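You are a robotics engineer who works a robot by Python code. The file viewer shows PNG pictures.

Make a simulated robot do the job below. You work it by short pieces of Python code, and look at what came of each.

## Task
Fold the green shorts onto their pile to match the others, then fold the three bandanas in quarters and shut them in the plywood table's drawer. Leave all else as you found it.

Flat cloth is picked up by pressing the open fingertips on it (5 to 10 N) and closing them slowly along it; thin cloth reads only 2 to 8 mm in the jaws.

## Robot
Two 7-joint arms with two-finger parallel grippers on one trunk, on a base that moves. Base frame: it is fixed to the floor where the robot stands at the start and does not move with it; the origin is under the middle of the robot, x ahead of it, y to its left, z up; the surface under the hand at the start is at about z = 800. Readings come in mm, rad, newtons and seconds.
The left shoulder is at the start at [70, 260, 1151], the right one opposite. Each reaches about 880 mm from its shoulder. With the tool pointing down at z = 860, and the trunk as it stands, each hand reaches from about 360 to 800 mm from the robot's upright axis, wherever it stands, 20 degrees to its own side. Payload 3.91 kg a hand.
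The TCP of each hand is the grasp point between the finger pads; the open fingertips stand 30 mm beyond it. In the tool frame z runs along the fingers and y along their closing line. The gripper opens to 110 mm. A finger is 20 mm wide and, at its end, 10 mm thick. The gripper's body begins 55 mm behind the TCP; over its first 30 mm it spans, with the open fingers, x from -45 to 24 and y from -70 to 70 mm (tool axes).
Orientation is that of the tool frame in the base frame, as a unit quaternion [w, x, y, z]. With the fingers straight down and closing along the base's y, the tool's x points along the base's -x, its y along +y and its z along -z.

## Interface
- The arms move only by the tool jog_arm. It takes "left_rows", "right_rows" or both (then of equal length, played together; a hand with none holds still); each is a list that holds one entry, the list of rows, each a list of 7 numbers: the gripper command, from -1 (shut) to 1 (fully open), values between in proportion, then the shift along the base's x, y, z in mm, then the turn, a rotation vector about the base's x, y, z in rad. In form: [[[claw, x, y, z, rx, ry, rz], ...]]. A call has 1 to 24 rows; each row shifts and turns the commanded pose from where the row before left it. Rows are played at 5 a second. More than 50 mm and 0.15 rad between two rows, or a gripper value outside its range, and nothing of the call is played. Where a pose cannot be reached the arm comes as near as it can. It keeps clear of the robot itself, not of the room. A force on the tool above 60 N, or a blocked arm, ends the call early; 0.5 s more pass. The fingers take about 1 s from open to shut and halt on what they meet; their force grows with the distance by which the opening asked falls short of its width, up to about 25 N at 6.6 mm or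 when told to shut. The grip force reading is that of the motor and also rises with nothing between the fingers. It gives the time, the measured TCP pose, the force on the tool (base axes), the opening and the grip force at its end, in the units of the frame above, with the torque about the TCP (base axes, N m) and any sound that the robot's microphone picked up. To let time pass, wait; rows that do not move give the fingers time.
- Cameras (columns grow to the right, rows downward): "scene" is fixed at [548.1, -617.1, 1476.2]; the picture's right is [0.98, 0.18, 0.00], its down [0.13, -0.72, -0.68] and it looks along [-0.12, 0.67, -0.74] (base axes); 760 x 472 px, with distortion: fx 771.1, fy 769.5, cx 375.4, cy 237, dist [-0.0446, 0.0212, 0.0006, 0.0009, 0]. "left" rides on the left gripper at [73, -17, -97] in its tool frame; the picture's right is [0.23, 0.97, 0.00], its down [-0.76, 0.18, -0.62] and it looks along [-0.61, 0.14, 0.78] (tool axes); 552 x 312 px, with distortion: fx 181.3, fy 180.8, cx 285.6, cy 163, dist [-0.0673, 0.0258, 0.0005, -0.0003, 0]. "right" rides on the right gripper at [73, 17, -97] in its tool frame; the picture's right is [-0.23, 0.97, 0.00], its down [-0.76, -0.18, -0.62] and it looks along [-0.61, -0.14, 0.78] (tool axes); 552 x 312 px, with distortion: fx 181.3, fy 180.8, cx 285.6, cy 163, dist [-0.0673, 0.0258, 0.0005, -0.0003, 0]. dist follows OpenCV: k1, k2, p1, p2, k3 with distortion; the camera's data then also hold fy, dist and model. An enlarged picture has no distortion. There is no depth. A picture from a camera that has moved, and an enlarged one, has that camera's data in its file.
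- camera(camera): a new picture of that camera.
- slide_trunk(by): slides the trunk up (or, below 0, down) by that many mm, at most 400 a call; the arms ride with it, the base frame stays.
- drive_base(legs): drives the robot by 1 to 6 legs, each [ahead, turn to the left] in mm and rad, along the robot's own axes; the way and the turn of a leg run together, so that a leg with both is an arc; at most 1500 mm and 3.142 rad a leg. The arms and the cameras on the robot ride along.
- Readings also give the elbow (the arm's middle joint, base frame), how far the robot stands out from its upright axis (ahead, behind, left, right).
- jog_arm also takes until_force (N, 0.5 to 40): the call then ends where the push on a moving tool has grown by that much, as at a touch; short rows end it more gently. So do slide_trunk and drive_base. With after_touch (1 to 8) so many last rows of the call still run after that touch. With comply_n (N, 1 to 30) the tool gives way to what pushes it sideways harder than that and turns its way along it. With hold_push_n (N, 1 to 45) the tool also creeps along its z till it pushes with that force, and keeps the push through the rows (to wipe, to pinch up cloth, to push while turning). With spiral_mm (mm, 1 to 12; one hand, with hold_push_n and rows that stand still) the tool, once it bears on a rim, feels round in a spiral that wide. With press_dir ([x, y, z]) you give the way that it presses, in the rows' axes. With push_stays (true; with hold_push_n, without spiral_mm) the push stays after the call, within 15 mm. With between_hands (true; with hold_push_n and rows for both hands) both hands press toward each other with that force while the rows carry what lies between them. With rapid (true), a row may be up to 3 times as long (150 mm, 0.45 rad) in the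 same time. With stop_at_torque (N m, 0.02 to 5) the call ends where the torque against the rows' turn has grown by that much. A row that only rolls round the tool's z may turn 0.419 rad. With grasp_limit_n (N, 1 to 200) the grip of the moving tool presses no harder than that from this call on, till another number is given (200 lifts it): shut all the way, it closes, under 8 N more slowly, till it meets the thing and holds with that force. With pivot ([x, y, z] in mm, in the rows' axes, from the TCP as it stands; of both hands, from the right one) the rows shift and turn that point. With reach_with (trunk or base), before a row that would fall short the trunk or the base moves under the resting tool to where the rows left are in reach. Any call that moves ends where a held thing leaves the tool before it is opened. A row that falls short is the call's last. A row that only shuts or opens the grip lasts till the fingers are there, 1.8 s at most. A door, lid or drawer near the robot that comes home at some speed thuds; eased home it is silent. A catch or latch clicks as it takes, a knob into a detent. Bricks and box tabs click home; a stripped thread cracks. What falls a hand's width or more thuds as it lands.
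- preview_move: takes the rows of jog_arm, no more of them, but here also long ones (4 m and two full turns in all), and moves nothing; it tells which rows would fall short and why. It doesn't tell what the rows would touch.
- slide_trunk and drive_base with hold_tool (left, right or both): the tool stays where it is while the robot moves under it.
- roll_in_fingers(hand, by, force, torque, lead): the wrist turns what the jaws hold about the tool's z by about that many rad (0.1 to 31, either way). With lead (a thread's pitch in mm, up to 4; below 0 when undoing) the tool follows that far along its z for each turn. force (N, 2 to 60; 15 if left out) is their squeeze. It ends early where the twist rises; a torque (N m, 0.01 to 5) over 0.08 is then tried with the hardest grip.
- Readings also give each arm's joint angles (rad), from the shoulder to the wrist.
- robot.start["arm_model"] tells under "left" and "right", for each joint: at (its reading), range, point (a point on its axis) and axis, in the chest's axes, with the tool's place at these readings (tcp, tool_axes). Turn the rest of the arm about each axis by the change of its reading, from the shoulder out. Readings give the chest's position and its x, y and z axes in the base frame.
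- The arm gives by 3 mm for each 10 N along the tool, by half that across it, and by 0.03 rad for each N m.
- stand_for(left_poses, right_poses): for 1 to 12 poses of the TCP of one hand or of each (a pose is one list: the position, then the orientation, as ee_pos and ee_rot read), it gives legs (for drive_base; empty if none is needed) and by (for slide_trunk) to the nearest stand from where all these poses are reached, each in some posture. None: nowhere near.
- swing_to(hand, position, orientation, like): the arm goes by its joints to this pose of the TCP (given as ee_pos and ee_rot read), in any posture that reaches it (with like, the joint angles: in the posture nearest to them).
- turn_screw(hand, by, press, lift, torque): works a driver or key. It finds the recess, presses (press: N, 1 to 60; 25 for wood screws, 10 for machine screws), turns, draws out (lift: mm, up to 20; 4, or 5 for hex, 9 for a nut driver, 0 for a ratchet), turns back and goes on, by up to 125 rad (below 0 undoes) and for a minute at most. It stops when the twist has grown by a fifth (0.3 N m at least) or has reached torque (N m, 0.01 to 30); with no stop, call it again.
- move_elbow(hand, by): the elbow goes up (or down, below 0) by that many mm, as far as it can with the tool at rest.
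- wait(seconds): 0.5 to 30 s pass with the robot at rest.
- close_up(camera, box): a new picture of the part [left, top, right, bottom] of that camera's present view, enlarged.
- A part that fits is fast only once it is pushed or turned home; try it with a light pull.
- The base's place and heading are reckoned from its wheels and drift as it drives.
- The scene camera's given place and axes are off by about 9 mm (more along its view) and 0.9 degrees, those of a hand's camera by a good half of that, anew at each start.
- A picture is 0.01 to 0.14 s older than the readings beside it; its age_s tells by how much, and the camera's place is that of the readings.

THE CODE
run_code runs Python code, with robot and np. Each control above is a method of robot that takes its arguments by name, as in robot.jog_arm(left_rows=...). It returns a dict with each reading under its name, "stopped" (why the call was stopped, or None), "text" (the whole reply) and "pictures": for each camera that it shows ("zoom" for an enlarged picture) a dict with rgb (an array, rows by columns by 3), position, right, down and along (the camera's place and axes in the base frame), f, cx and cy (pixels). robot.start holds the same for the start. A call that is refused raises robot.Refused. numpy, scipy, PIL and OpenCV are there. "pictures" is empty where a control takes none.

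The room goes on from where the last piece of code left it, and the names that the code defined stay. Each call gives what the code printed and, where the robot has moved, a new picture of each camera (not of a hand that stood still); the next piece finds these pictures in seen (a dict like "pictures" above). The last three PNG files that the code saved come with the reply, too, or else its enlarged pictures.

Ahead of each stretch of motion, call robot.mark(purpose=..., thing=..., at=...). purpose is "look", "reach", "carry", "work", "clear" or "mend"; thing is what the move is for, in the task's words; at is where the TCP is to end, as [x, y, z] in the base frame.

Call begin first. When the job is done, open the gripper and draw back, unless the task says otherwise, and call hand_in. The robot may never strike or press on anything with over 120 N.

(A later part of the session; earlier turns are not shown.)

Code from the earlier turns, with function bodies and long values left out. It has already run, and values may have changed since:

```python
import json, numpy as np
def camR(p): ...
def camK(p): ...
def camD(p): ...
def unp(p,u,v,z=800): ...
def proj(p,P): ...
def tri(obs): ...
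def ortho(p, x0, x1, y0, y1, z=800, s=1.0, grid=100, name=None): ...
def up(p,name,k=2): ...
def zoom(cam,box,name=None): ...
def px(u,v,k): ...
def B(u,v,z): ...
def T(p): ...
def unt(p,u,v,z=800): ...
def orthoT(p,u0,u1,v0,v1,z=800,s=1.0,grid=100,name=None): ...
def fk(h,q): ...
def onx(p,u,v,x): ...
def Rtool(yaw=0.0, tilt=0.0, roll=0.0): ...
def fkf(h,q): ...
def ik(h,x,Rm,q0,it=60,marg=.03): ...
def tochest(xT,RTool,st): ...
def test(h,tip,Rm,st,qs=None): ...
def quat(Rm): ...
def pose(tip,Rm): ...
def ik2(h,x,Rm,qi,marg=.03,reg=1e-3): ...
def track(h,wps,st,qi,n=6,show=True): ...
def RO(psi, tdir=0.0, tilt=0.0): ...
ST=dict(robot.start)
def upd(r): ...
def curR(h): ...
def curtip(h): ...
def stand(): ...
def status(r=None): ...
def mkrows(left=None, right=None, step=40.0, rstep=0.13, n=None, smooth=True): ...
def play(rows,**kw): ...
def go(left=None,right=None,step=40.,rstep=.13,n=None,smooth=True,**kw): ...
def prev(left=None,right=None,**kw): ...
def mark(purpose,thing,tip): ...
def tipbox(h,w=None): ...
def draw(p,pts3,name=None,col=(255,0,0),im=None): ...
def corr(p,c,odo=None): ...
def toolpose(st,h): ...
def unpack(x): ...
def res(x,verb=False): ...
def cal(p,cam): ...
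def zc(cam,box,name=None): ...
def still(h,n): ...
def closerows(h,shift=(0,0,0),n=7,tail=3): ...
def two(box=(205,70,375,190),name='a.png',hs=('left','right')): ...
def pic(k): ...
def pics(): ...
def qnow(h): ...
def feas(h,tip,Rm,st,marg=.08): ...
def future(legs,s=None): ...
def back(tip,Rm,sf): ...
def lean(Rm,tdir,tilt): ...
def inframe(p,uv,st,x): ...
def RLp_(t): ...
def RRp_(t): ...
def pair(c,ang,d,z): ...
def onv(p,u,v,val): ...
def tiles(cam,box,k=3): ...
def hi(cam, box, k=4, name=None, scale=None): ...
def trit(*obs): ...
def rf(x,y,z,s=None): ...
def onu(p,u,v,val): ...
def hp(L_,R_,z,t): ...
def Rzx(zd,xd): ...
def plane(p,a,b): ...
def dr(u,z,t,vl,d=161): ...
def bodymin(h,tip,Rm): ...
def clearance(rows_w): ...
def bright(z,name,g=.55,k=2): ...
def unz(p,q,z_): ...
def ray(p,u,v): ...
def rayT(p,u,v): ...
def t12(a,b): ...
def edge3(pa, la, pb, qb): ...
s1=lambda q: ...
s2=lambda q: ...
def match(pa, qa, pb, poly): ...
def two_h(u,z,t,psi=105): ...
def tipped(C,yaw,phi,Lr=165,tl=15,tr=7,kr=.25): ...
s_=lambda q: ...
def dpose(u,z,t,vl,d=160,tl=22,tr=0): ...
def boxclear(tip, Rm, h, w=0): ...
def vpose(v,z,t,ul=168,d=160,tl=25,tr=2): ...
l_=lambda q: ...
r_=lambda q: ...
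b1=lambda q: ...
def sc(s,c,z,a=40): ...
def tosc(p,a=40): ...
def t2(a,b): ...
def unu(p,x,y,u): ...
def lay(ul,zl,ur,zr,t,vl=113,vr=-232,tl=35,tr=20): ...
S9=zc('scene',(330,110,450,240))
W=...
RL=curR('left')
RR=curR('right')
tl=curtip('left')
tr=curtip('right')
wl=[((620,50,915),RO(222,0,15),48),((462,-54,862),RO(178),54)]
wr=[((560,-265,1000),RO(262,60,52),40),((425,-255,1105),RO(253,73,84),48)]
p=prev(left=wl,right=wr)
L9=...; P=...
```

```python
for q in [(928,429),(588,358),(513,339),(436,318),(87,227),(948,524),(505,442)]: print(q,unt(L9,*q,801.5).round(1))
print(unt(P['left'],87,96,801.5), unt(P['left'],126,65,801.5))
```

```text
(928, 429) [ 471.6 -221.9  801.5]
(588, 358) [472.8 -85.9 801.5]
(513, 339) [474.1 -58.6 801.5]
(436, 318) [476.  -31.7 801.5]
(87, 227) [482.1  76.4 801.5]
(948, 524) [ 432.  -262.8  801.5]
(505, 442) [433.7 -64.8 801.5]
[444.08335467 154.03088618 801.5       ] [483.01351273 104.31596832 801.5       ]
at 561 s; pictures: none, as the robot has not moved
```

```python
Rp=RO(177)
r=go(left=[((456,-59.5,825),Rp,56),((456,-59.5,809),Rp,56)],n=4)
r=go(left=[((456,-59.5,795),Rp,56)],n=4,until_force=5); status(r)
L10=zc('left',(205,70,375,190)); bright(L10,'a.png',.75,2)
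for q in [(276,60)]: pass
orthoT(L10,420,520,-130,10,801.5,6,10,'b.png')
```

```text
STOPPED: stopped in row 4 (left hand): the force on the tool changed by as much as was asked; the commanded pose now lies on the row's line, as far along as the tool got
left tip [456.1 -59.6 801.5] dir [ 0.  0. -1.] cam side [ 1.   -0.05  0.  ] w 55.0 gf 0.1 F [0.3 0.6 0.7] q [ 1.51  0.1  -2.17  1.71 -0.98 -0.14 -0.03]
right tip [ 425.6 -255.6 1105. ] dir [ 0.29  0.95 -0.11] cam side [0.04 0.11 0.99] w 48.7 gf 0.0 F [-0.9 -1.2 -2. ] q [ 1.38  1.17 -1.95  2.37  0.19  0.08 -2.03]
stand [ 1.0900e+01 -1.3540e+02 -2.0000e-01  1.2724e+03] t 563.8
  > left joints allow a turn about the tool's z of: [3.142, -3.142]
  > stopped in row 4 (left hand): the force on the tool changed by as much as was asked; the commanded pose now lies on the row's line, as far along as the tool got
at 564 s; pictures: scene, left, a.png, b.png
```

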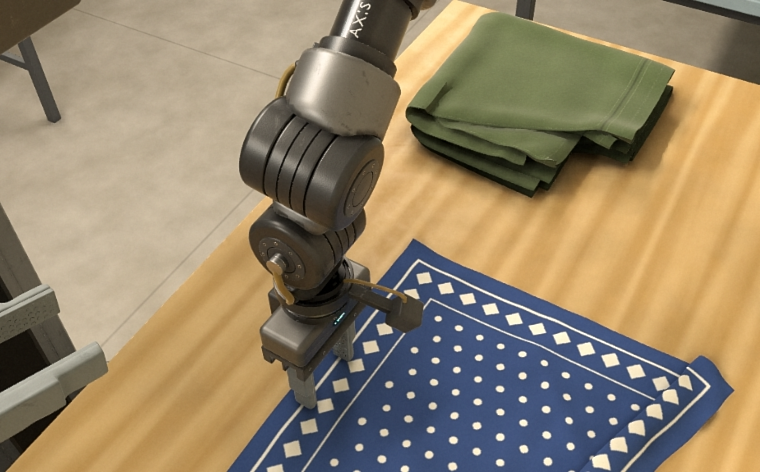

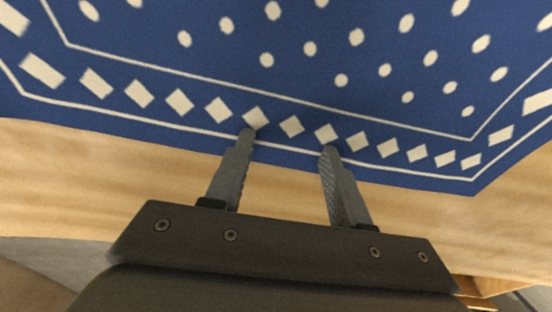

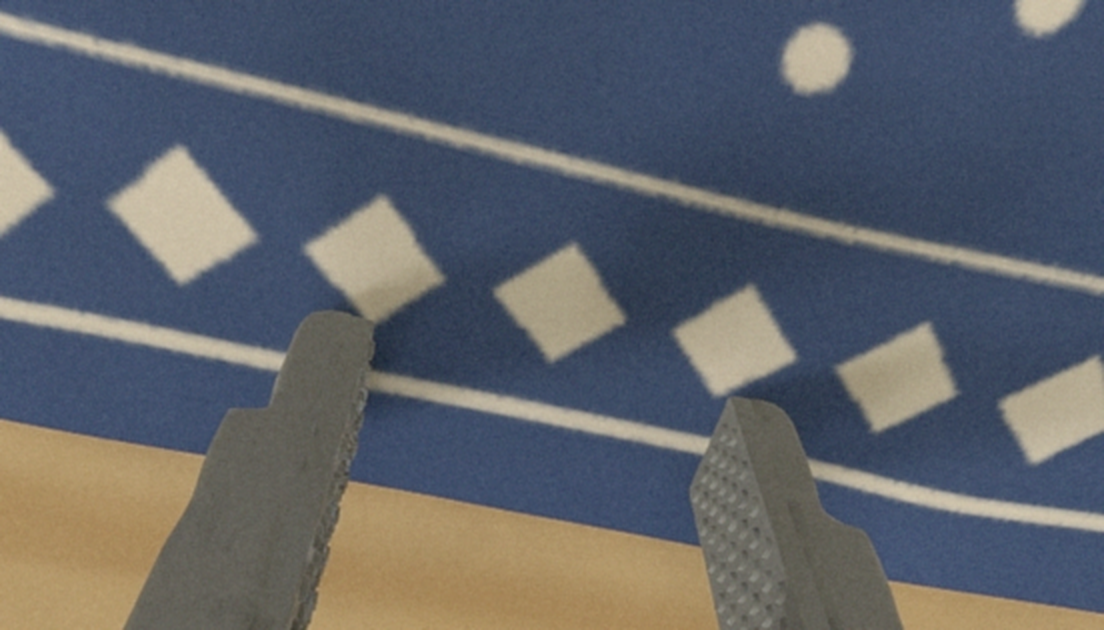

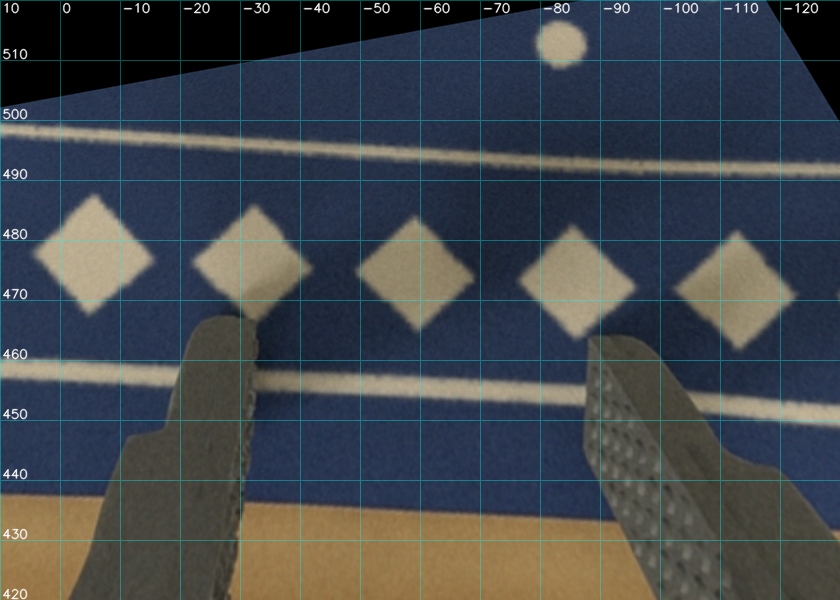

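```python
r=play({'left':still('left',3)+closerows('left',n=8,tail=4)},hold_push_n=7.5); status(r)
L10=zc('left',(205,70,375,190)); bright(L10,'a.png',.75,2)
```

```text
left tip [455.8 -59.6 801.2] dir [ 0.01  0.   -1.  ] cam side [ 1.   -0.06  0.01] w 4.0 gf 3.3 F [0.8 0.6 7.8] q [ 1.51  0.1  -2.17  1.71 -0.98 -0.15 -0.04]
right tip [ 425.  -255.6 1105.3] dir [ 0.29  0.95 -0.11] cam side [0.04 0.11 0.99] w 48.7 gf 0.0 F [-0.8 -0.9 -2. ] q [ 1.38  1.17 -1.95  2.37  0.19  0.08 -2.03]
stand [ 1.0900e+01 -1.3540e+02 -2.0000e-01  1.2725e+03] t 571.9
  > left joints allow a turn about the tool's z of: [3.142, -3.142]
at 572 s; pictures: scene, left, a.png
```

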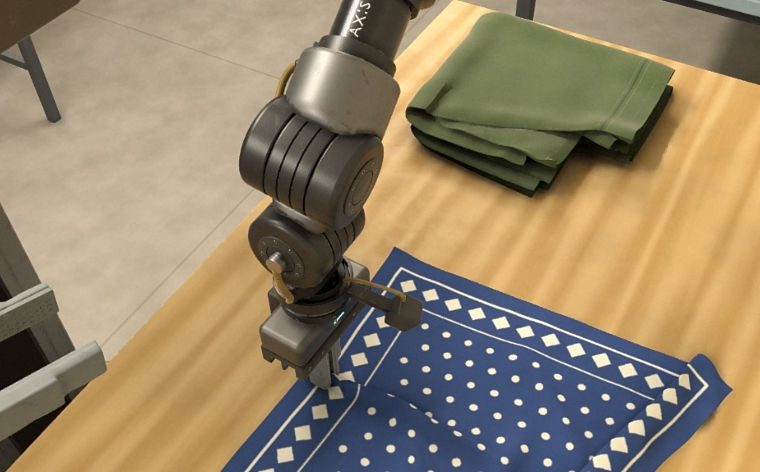

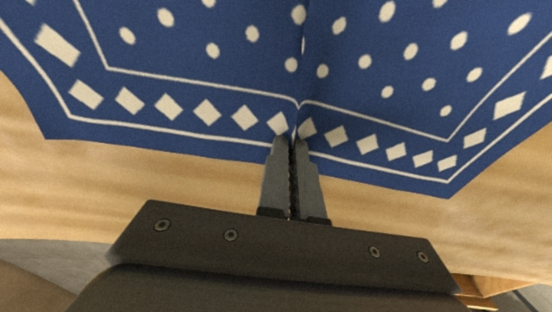

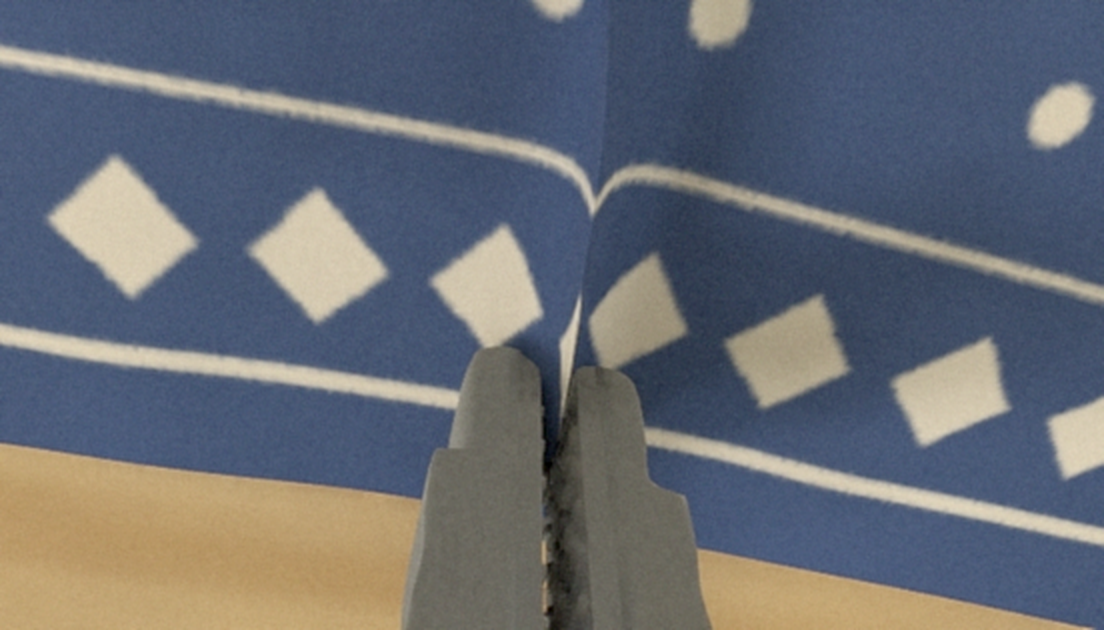

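```python
mark('carry','blue bandana',(484,-25,1285))
wl=[((456,-59.5,830),Rp,0),((462,-59,1030),Rp,0),((474,-50,1215),Rp,0),((480,-38,1268),RO(205),0),((484,-25,1285),RO(253),0)]
p=prev(left=wl,step=32)
if 'every row is in reach' in p['text']:
    r=go(left=wl,n=24,step=32); status(r)
    r=upd(robot.wait(seconds=2))
    S1=hi('scene',(200,0,560,420),2,'b.png'); bright(S1,'b.png',.7,1.2)
    R1=hi('right',(190,0,370,170),5,'a.png'); bright(R1,'a.png',.7,1)
```

```text
24 rows: every row is in reach
left tip [ 484.7  -24.8 1282.1] dir [-0. -0. -1.] cam side [ 0.29  0.96 -0.  ] w 2.1 gf 25.2 F [ 0.3  0.4 -0.7] q [ 2.53  0.2  -2.05  1.67 -1.24  0.9   1.11]
right tip [ 425.9 -255.3 1104.9] dir [ 0.29  0.95 -0.11] cam side [0.04 0.11 0.99] w 48.7 gf 0.1 F [-0.8 -0.9 -2. ] q [ 1.38  1.17 -1.95  2.37  0.2   0.08 -2.03]
stand [ 1.0900e+01 -1.3540e+02 -2.0000e-01  1.2732e+03] t 577.2
  > left joints allow a turn about the tool's z of: [4.363, -1.92]
at 581 s; pictures: scene, left, b.png, a.png
```

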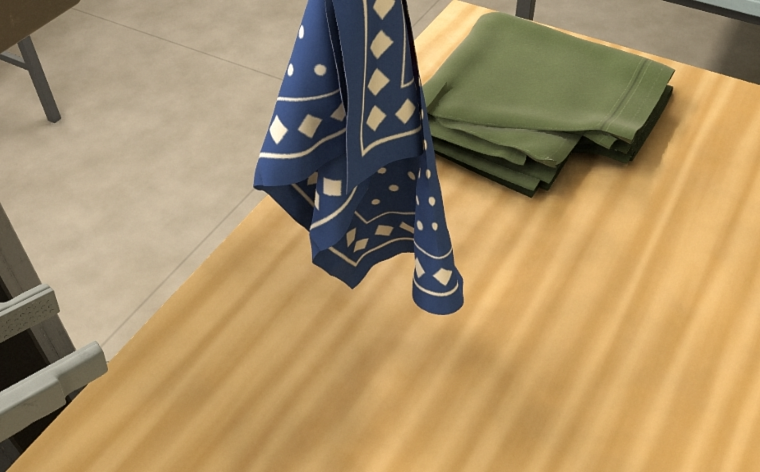

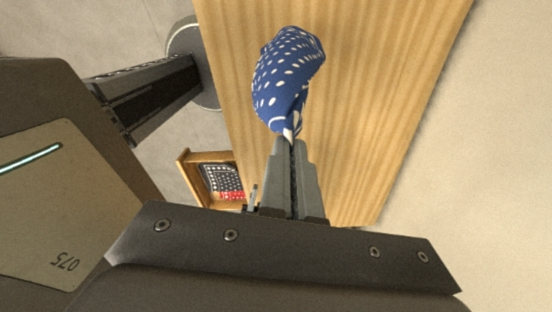

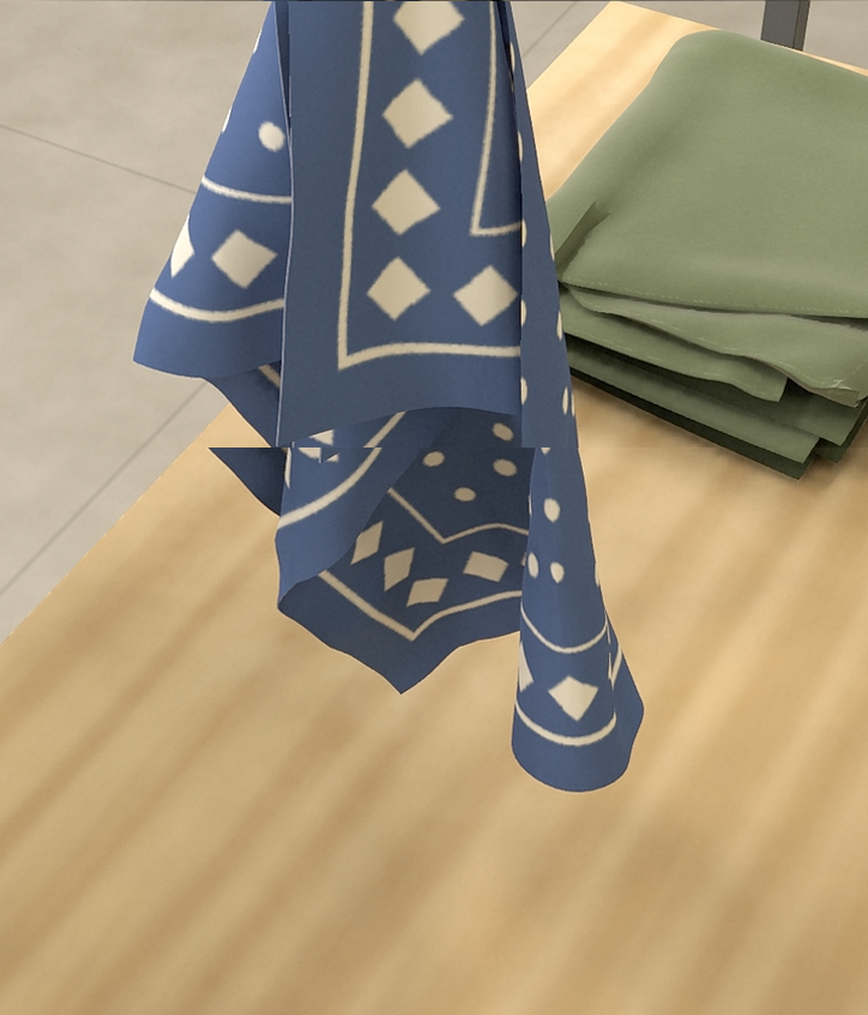

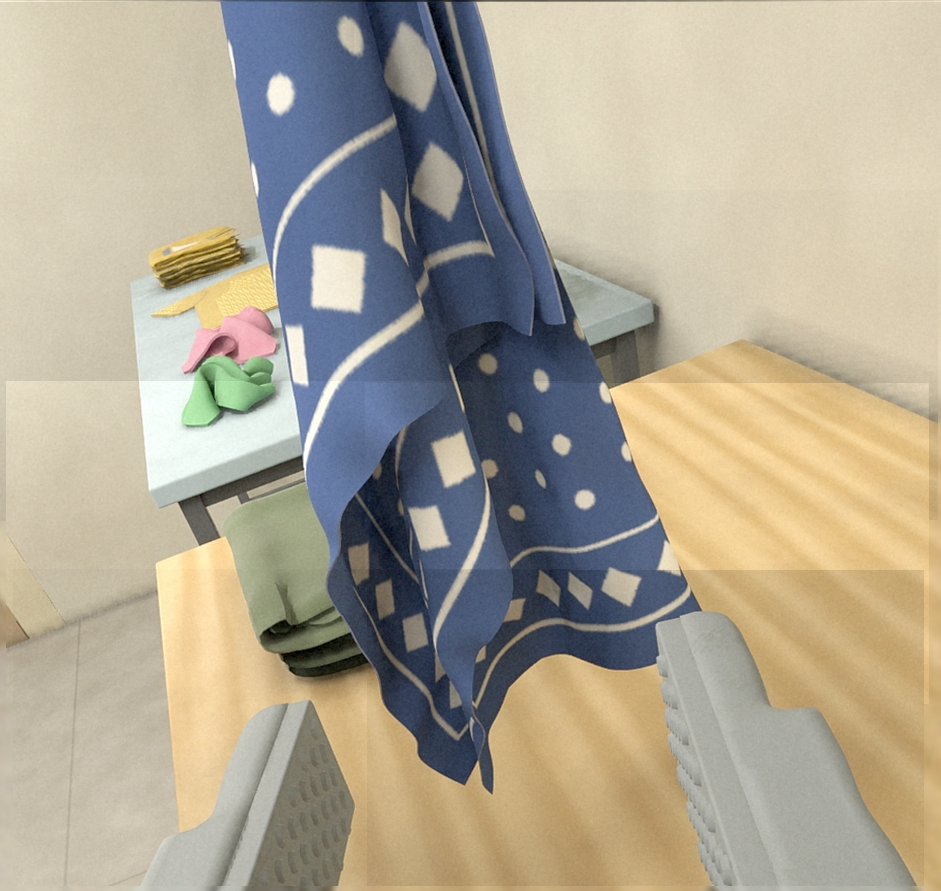

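```python
S8=zc('scene',(270,70,450,230)); bright(S8,'b.png',.7,1.5)
R8=zc('right',(245,10,345,110)); bright(R8,'a.png',.7,2)
print(ST['clock'])
```

```text
579.4
at 581 s; pictures: b.png, a.png
```

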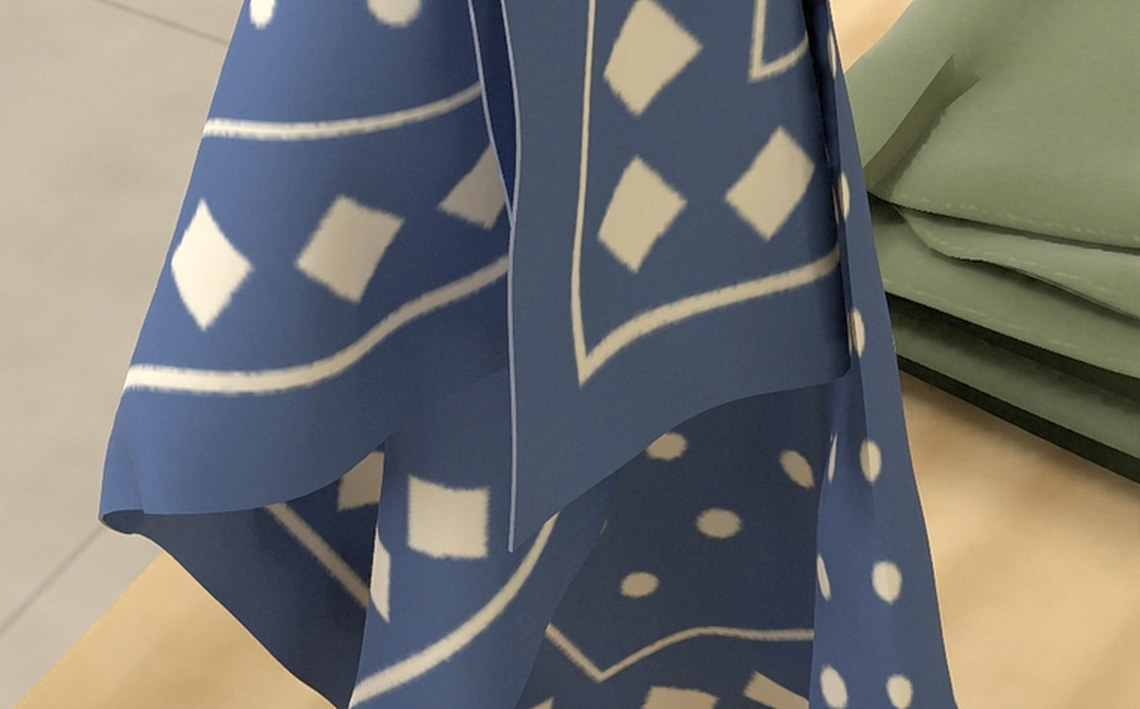

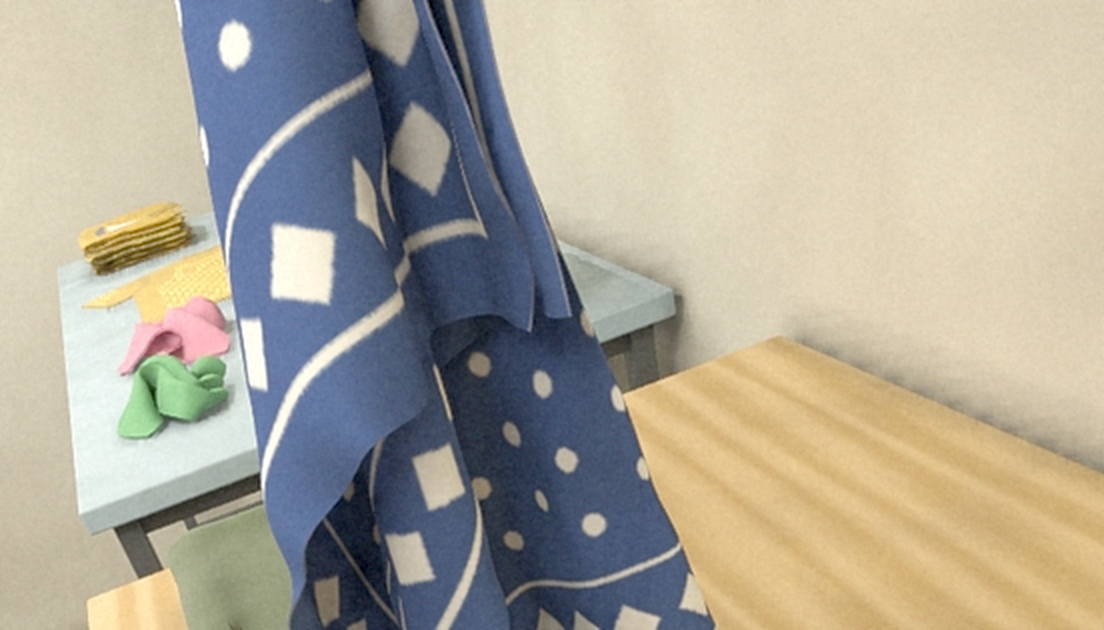

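```python
print('A tip',t2((512,551),(570,315)))
print('B d3',t2((350,249),(368,200)),'B d4',t2((210,265),(302,263)),'low',t2((448,516),(437,477)))
for nm,q in [('lc',(583,380)),('d1',(640,214)),('d2',(770,183)),('inner',(755,78))]:
    print(nm,[unt(S8,q[0]/1.5,q[1]/1.5,z).round() for z in (1120,1130,1140,1150,1160,1170)])
obj=np.array([[0,0,0],[21,21,0],[40,40,0],[67,40,0],[40,67,0],[59,59,0]],float)
for nm,q in [('B tip',(530,330)),('B lc',(485,232)),('B d1',(420,147))]:
    print(nm,[unt(R8,q[0]/2,q[1]/2,z).round() for z in (1105,1110,1115,1130,1135,1150,1155)])
```

```text
A tip (array([ 508.7,  -71.7, 1097.9]), array([1.8, 1.8]))
B d3 (array([ 469.3,  -56.1, 1132.6]), array([2.4, 2.4])) B d4 (array([ 448.2,  -65.3, 1126.9]), array([2.3, 2.3])) low (array([ 471.2,  -34.9, 1057.6]), array([2.1, 2.1]))
lc [array([ 512.,  -54., 1120.]), array([ 518.,  -64., 1130.]), array([ 524.,  -74., 1140.]), array([ 530.,  -83., 1150.]), array([ 536.,  -93., 1160.]), array([ 542., -103., 1170.])]
d1 [array([ 499.,  -14., 1120.]), array([ 506.,  -25., 1130.]), array([ 512.,  -36., 1140.]), array([ 518.,  -47., 1150.]), array([ 524.,  -57., 1160.]), array([ 531.,  -68., 1170.])]
d2 [array([ 514.,    4., 1120.]), array([ 520.,   -7., 1130.]), array([ 526.,  -19., 1140.]), array([ 531.,  -30., 1150.]), array([ 537.,  -41., 1160.]), array([ 543.,  -53., 1170.])]
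inner [array([ 498.,   28., 1120.]), array([ 504.,   16., 1130.]), array([ 510.,    4., 1140.]), array([ 517.,   -8., 1150.]), array([ 523.,  -20., 1160.]), array([ 529.,  -32., 1170.])]
B tip [array([ 490.,  -91., 1105.]), array([ 485., -109., 1110.]), array([ 480., -126., 1115.]), array([ 465., -178., 1130.]), array([ 460., -195., 1135.]), array([ 444., -247., 1150.]), array([ 439., -264., 1155.])]
B lc [array([ 514.,   15., 1105.]), array([ 507.,   -9., 1110.]), array([ 501.,  -33., 1115.]), array([ 481., -105., 1130.]), array([ 474., -129., 1135.]), array([ 454., -202., 1150.]), array([ 448., -226., 1155.])]
B d1 [array([ 544.,  201., 1105.]), array([ 536.,  165., 1110.]), array([ 527.,  129., 1115.]), array([ 501.,   21., 1130.]), array([ 493.,  -15., 1135.]), array([ 467., -123., 1150.]), array([ 459., -159., 1155.])]
at 581 s; pictures: none, as the robot has not moved
```

```python
mark('reach','blue bandana corners',(499,-46,1118))
Rg=RO(277,97,85)
wr=[((490,-170,1118),RO(268,88,85),42),((505,-100,1122),Rg,38)]
p=prev(right=wr+[((499,-46,1118),Rg,36)])
if 'every row is in reach' in p['text']:
    r=go(right=wr,step=30); status(r)
    S9=zc('scene',(220,70,450,300)); bright(S9,'b.png',.7,1.5)
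    R9=zc('right',(215,40,365,170)); bright(R9,'a.png',.7,2)
```

```text
6 rows: every row is in reach
left tip [ 484.6  -24.2 1281.9] dir [-0. -0. -1.] cam side [ 0.29  0.96 -0.  ] w 2.1 gf 25.2 F [ 0.1  0.3 -0.2] q [ 2.53  0.2  -2.05  1.67 -1.24  0.91  1.11]
right tip [ 505.4  -99.  1122.3] dir [-0.13  0.99 -0.09] cam side [-0.01  0.09  1.  ] w 39.7 gf 0.0 F [-1.4 -1.2 -1.2] q [ 1.46  0.6  -1.83  1.8   0.11  0.48 -1.8 ]
stand [ 1.0900e+01 -1.3540e+02 -2.0000e-01  1.2723e+03] t 582.7
  > right joints allow a turn about the tool's z of: [5.061, -1.396]
at 584 s; pictures: scene, right, b.png, a.png
```

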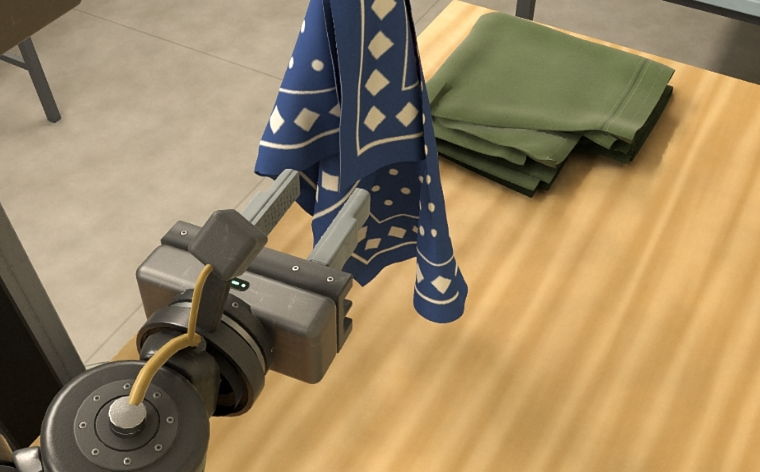

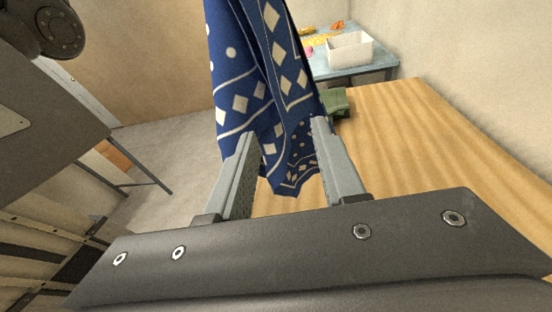

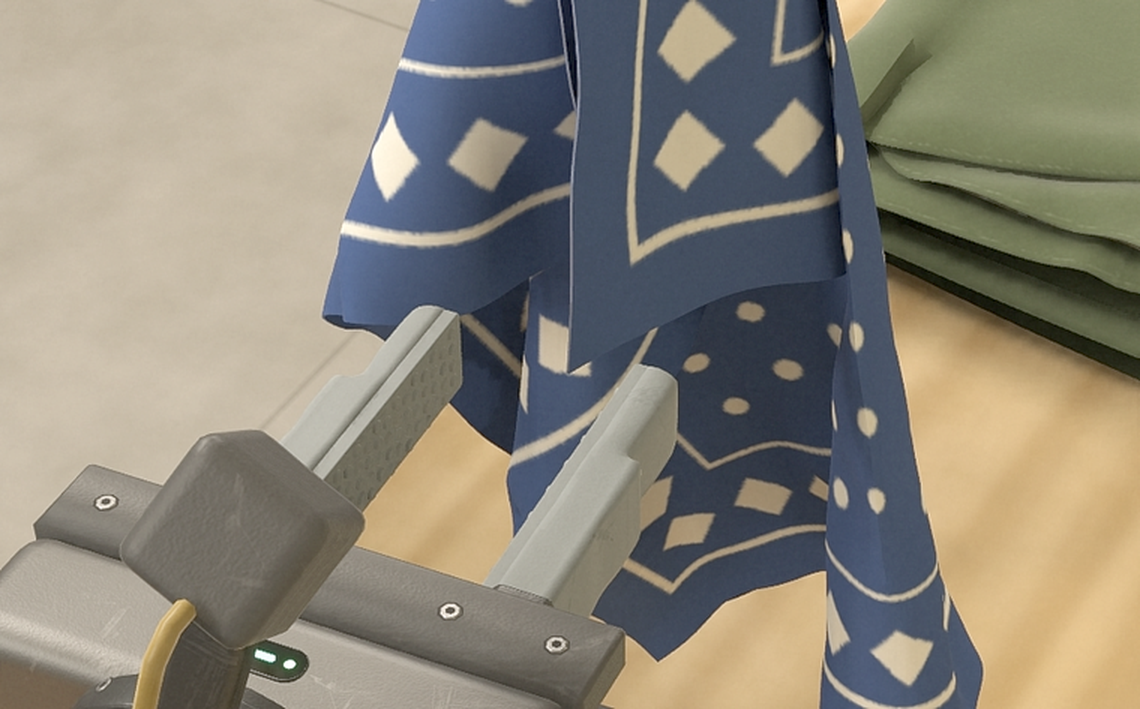

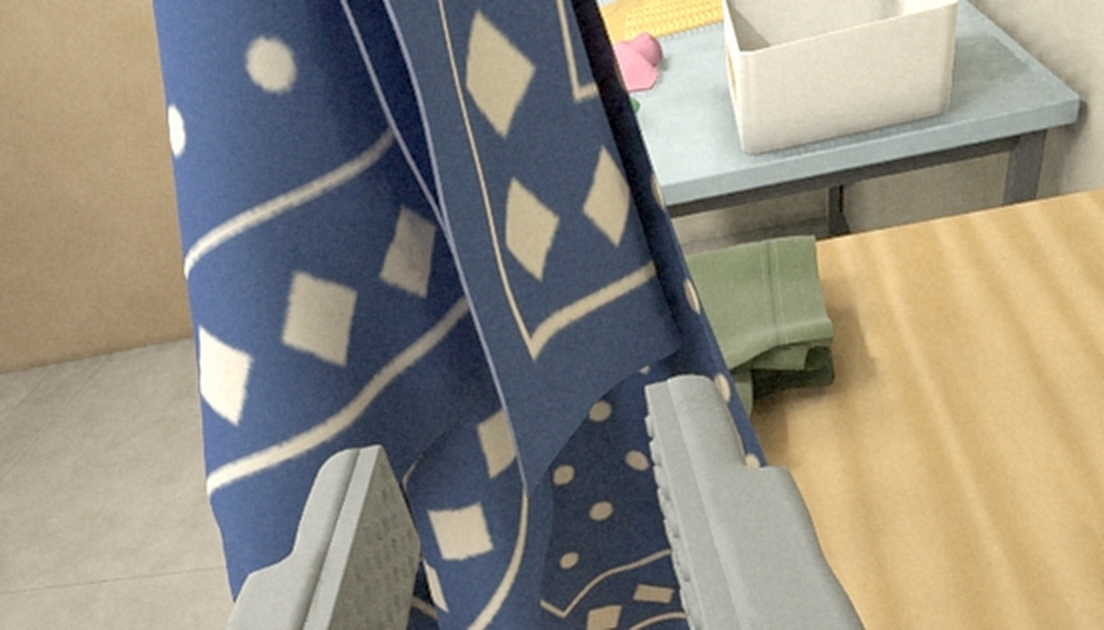

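```python
def t3(a,b): return trit((S9,a[0]/1.5,a[1]/1.5),(R9,b[0]/2,b[1]/2))
for nm,a,b in [('A tip',(568,372),(526,495)),('A lc',(635,261),(534,355)),('A d1',(689,150),(531,228)),('A d2',(789,137),(606,194)),('B d3',(487,155),(320,318)),('B d4',(394,157),(224,375))]: print(nm,t3(a,b))
print('RR A tip',trit((R8,285,157.5),(R9,263,247.5)),'B d3',trit((R8,184,100),(R9,160,159)),'B d4',trit((R8,151,131.5),(R9,112,187.5)))
print('B d2',[unt(R9,204,126,z).round() for z in (1130,1134,1138,1142)])
for nm,q in [('B tip',(530,330)),('B lc',(485,232)),('B d1',(420,147))]:
    o=T(R8['position']); a=unt(R8,q[0]/2,q[1]/2,1000); d=a-o
    print(nm,[(o+d*(v-o[1])/d[1]).round() for v in (-70,-60,-50,-40,-30)])
print('fingers',curtip('right'),t3((460,320),(378,447)),t3((640,365),(645,387)))
```

```text
A tip (array([ 496. ,  -69. , 1093.1]), array([1.9, 1.9]))
A lc (array([ 500.3,  -46.3, 1112.1]), array([2.1, 2.1]))
A d1 (array([ 501.8,  -24.3, 1129.8]), array([2.1, 2.1]))
A d2 (array([ 516.7,   -3.3, 1125.8]), array([2.4, 2.4]))
B d3 (array([ 462.7,  -52.2, 1131.6]), array([3.1, 3.1]))
B d4 (array([ 443. ,  -61.7, 1128.7]), array([3., 3.]))
RR A tip (array([ 501. ,  -86.3, 1105.5]), array([2.3, 2.3])) B d3 (array([ 465.7,  -64.2, 1136.6]), array([1., 1.])) B d4 (array([ 445.5,  -70.1, 1131.1]), array([1.7, 1.7]))
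B d2 [array([ 471.,  -21., 1130.]), array([ 475.,  -31., 1134.]), array([ 478.,  -42., 1138.]), array([ 482.,  -53., 1142.])]
B tip [array([ 497.,  -70., 1099.]), array([ 500.,  -60., 1096.]), array([ 503.,  -50., 1093.]), array([ 506.,  -40., 1090.]), array([ 509.,  -30., 1087.])]
B lc [array([ 491.,  -70., 1123.]), array([ 493.,  -60., 1121.]), array([ 496.,  -50., 1118.]), array([ 499.,  -40., 1116.]), array([ 502.,  -30., 1114.])]
B d1 [array([ 480.,  -70., 1143.]), array([ 482.,  -60., 1141.]), array([ 485.,  -50., 1140.]), array([ 487.,  -40., 1139.]), array([ 489.,  -30., 1137.])]
fingers [ 505.39584246  -98.996459   1122.27896044] (array([ 485.8,  -98.1, 1128.5]), array([3.6, 3.6])) (array([ 525.4,  -84.5, 1123.1]), array([2.3, 2.3]))
at 584 s; pictures: none, as the robot has not moved
```

```python
Rg=RO(272,92,85)
r=go(right=[((496,-75,1120),Rg,36),((494,-45,1118),Rg,32)],n=5); status(r)
S9=zc('scene',(280,70,450,230)); bright(S9,'b.png',.7,1.5)
R9=zc('right',(225,70,355,185)); bright(R9,'a.png',.7,2)
```

```text
left tip [ 484.4  -25.  1282.2] dir [-0. -0. -1.] cam side [ 0.29  0.96 -0.  ] w 2.1 gf 25.1 F [ 0.5  0.6 -0.7] q [ 2.53  0.2  -2.05  1.67 -1.24  0.91  1.1 ]
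right tip [ 493.5  -45.8 1118.3] dir [-0.03  1.   -0.09] cam side [-0.    0.09  1.  ] w 33.6 gf 0.0 F [-1.3 -0.9 -2.2] q [ 1.42  0.5  -1.81  1.87  0.12  0.22 -1.82]
stand [ 1.0900e+01 -1.3540e+02 -2.0000e-01  1.2717e+03] t 586.0
  > right joints allow a turn about the tool's z of: [5.061, -1.222]
at 587 s; pictures: scene, right, b.png, a.png
```

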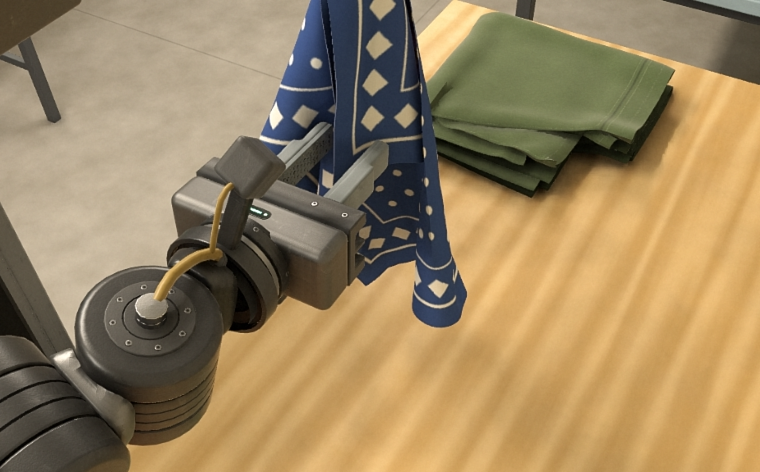

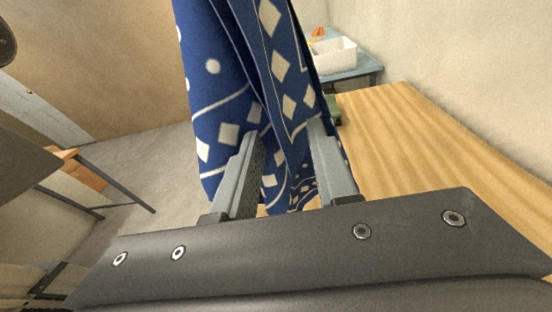

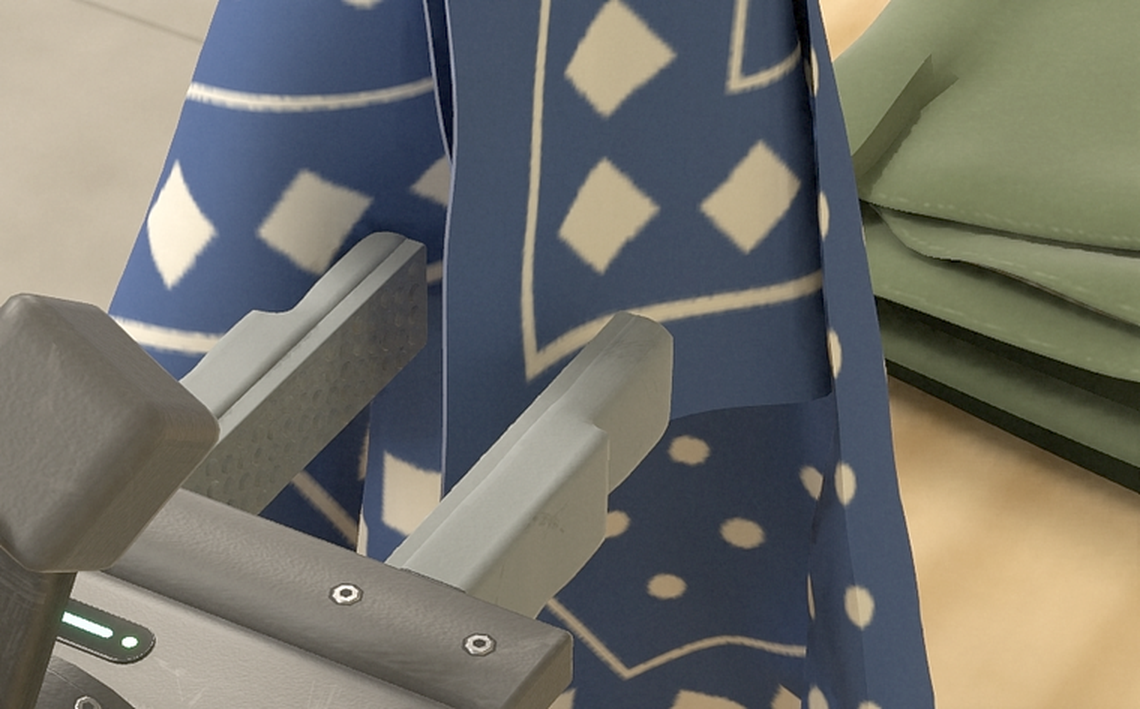

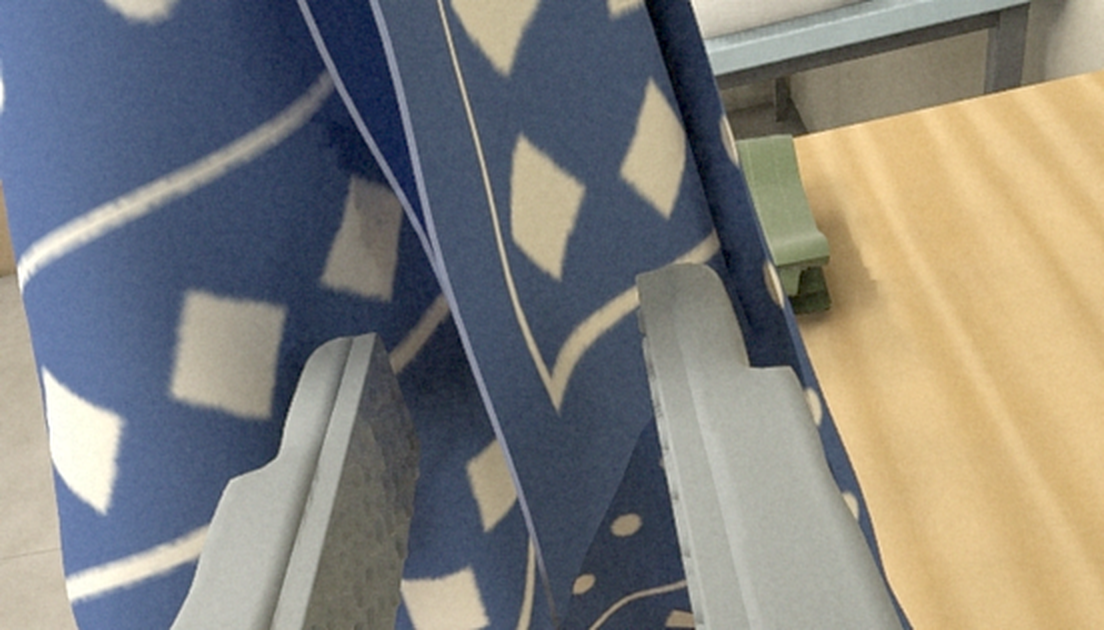

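```python
Ra=R9
Rg=RO(255,75,85)
wr=[((491,-40,1117),Rg,28)]
p=prev(right=wr)
if 'every row is in reach' in p['text']:
    r=go(right=wr,n=4); status(r)
    S9=zc('scene',(280,70,450,230)); bright(S9,'b.png',.7,1.5)
    R9=zc('right',(225,70,355,185)); bright(R9,'a.png',.7,2)
```

```text
3 rows: every row is in reach
left tip [ 484.   -24.8 1282.3] dir [-0. -0. -1.] cam side [ 0.29  0.96 -0.  ] w 2.1 gf 25.2 F [ 0.4  0.5 -0.8] q [ 2.53  0.2  -2.05  1.67 -1.24  0.91  1.11]
right tip [ 491.6  -40.6 1116.2] dir [ 0.26  0.96 -0.09] cam side [0.02 0.09 1.  ] w 27.7 gf 0.1 F [-0.9 -1.  -1.9] q [ 1.36  0.51 -1.81  2.07  0.2  -0.26 -1.88]
stand [ 1.0900e+01 -1.3540e+02 -2.0000e-01  1.2722e+03] t 588.2
  > right joints allow a turn about the tool's z of: [5.061, -1.222]
at 589 s; pictures: scene, right, b.png, a.png
```

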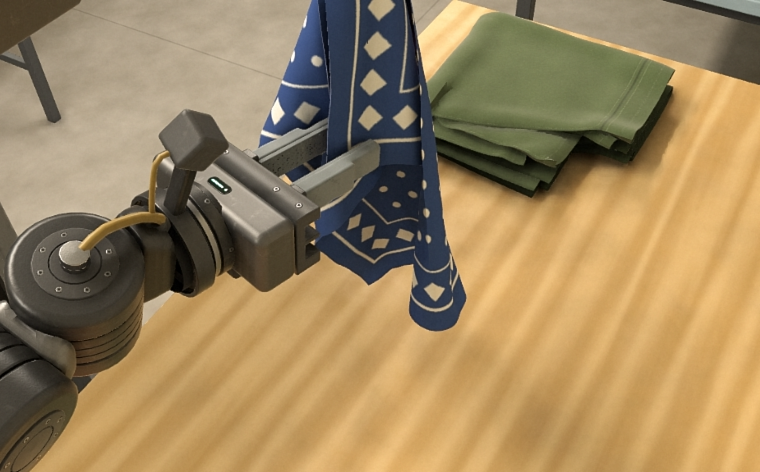

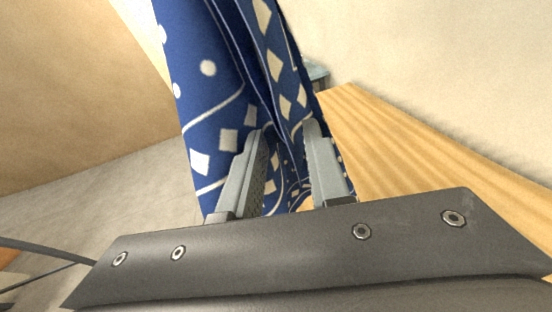

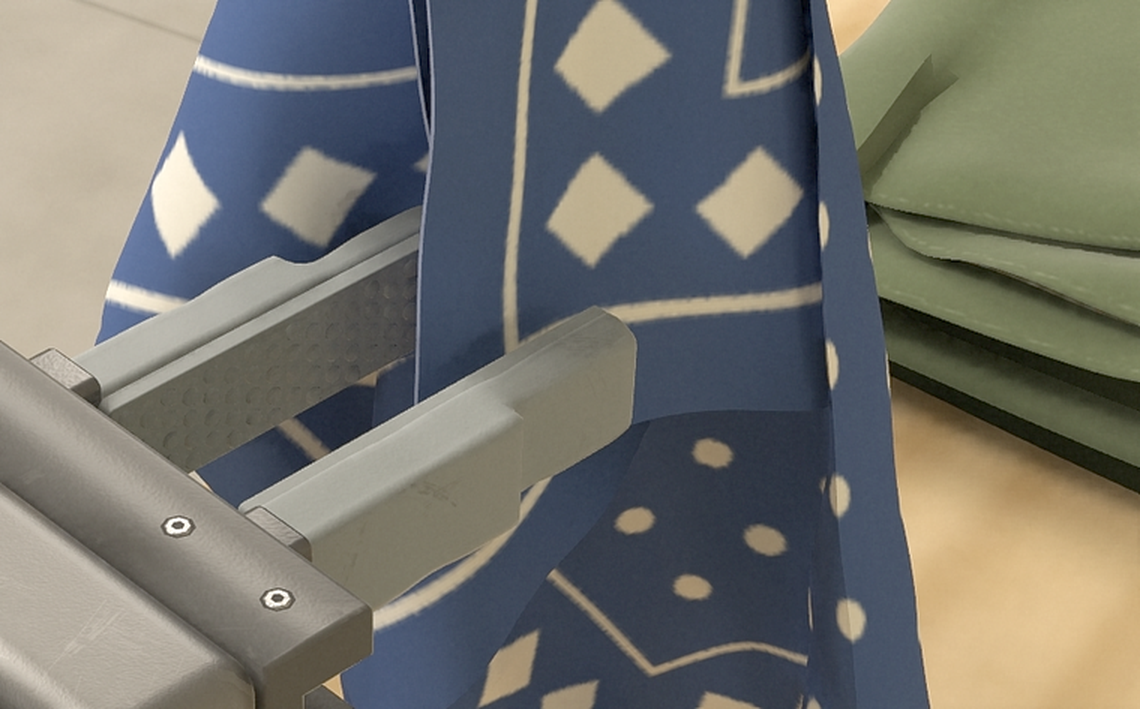

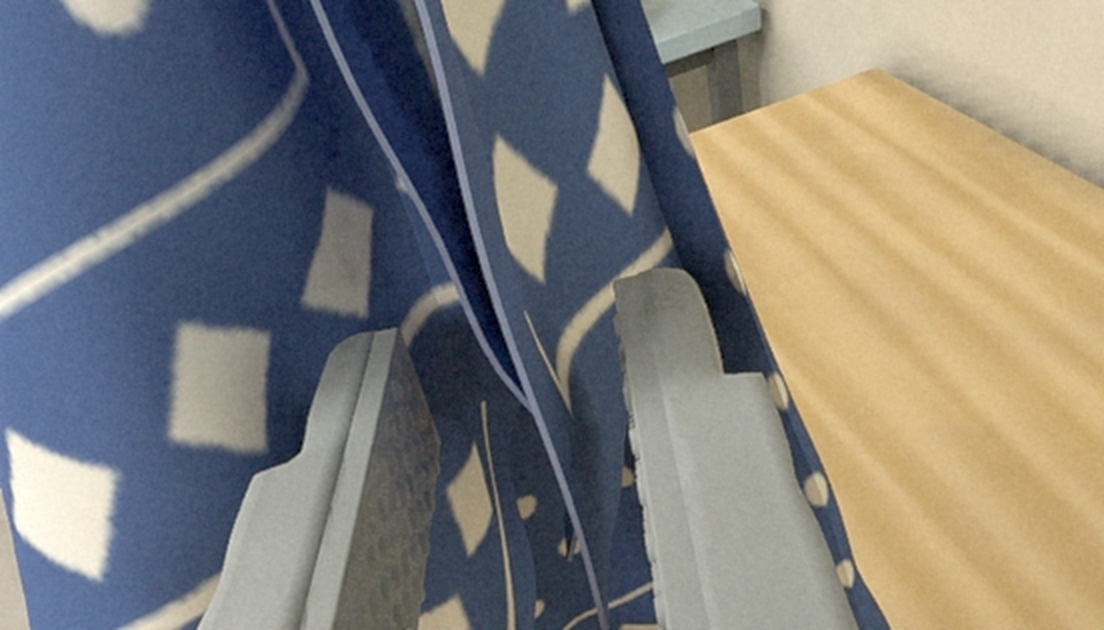

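```python
r=go(right=[((488,-42,1116.5),Rg,13)],n=3)
r=play({'right':[[-1,0,0,0,0,0,0]]*2}); status(r)
S9=zc('scene',(280,70,450,230)); bright(S9,'b.png',.7,1.5)
R9=zc('right',(225,70,355,185)); bright(R9,'a.png',.7,2)
```

```text
left tip [ 484.4  -24.9 1282.2] dir [-0. -0. -1.] cam side [ 0.29  0.96 -0.  ] w 2.1 gf 25.2 F [ 0.5  0.4 -0.8] q [ 2.53  0.2  -2.05  1.67 -1.24  0.91  1.11]
right tip [ 487.3  -41.1 1116.7] dir [ 0.26  0.96 -0.08] cam side [0.02 0.08 1.  ] w 2.3 gf 24.8 F [-0.8 -0.9 -2. ] q [ 1.35  0.51 -1.8   2.09  0.21 -0.28 -1.9 ]
stand [ 1.0900e+01 -1.3540e+02 -2.0000e-01  1.2722e+03] t 590.9
  > right joints allow a turn about the tool's z of: [4.887, -1.047]
at 591 s; pictures: scene, right, b.png, a.png
```

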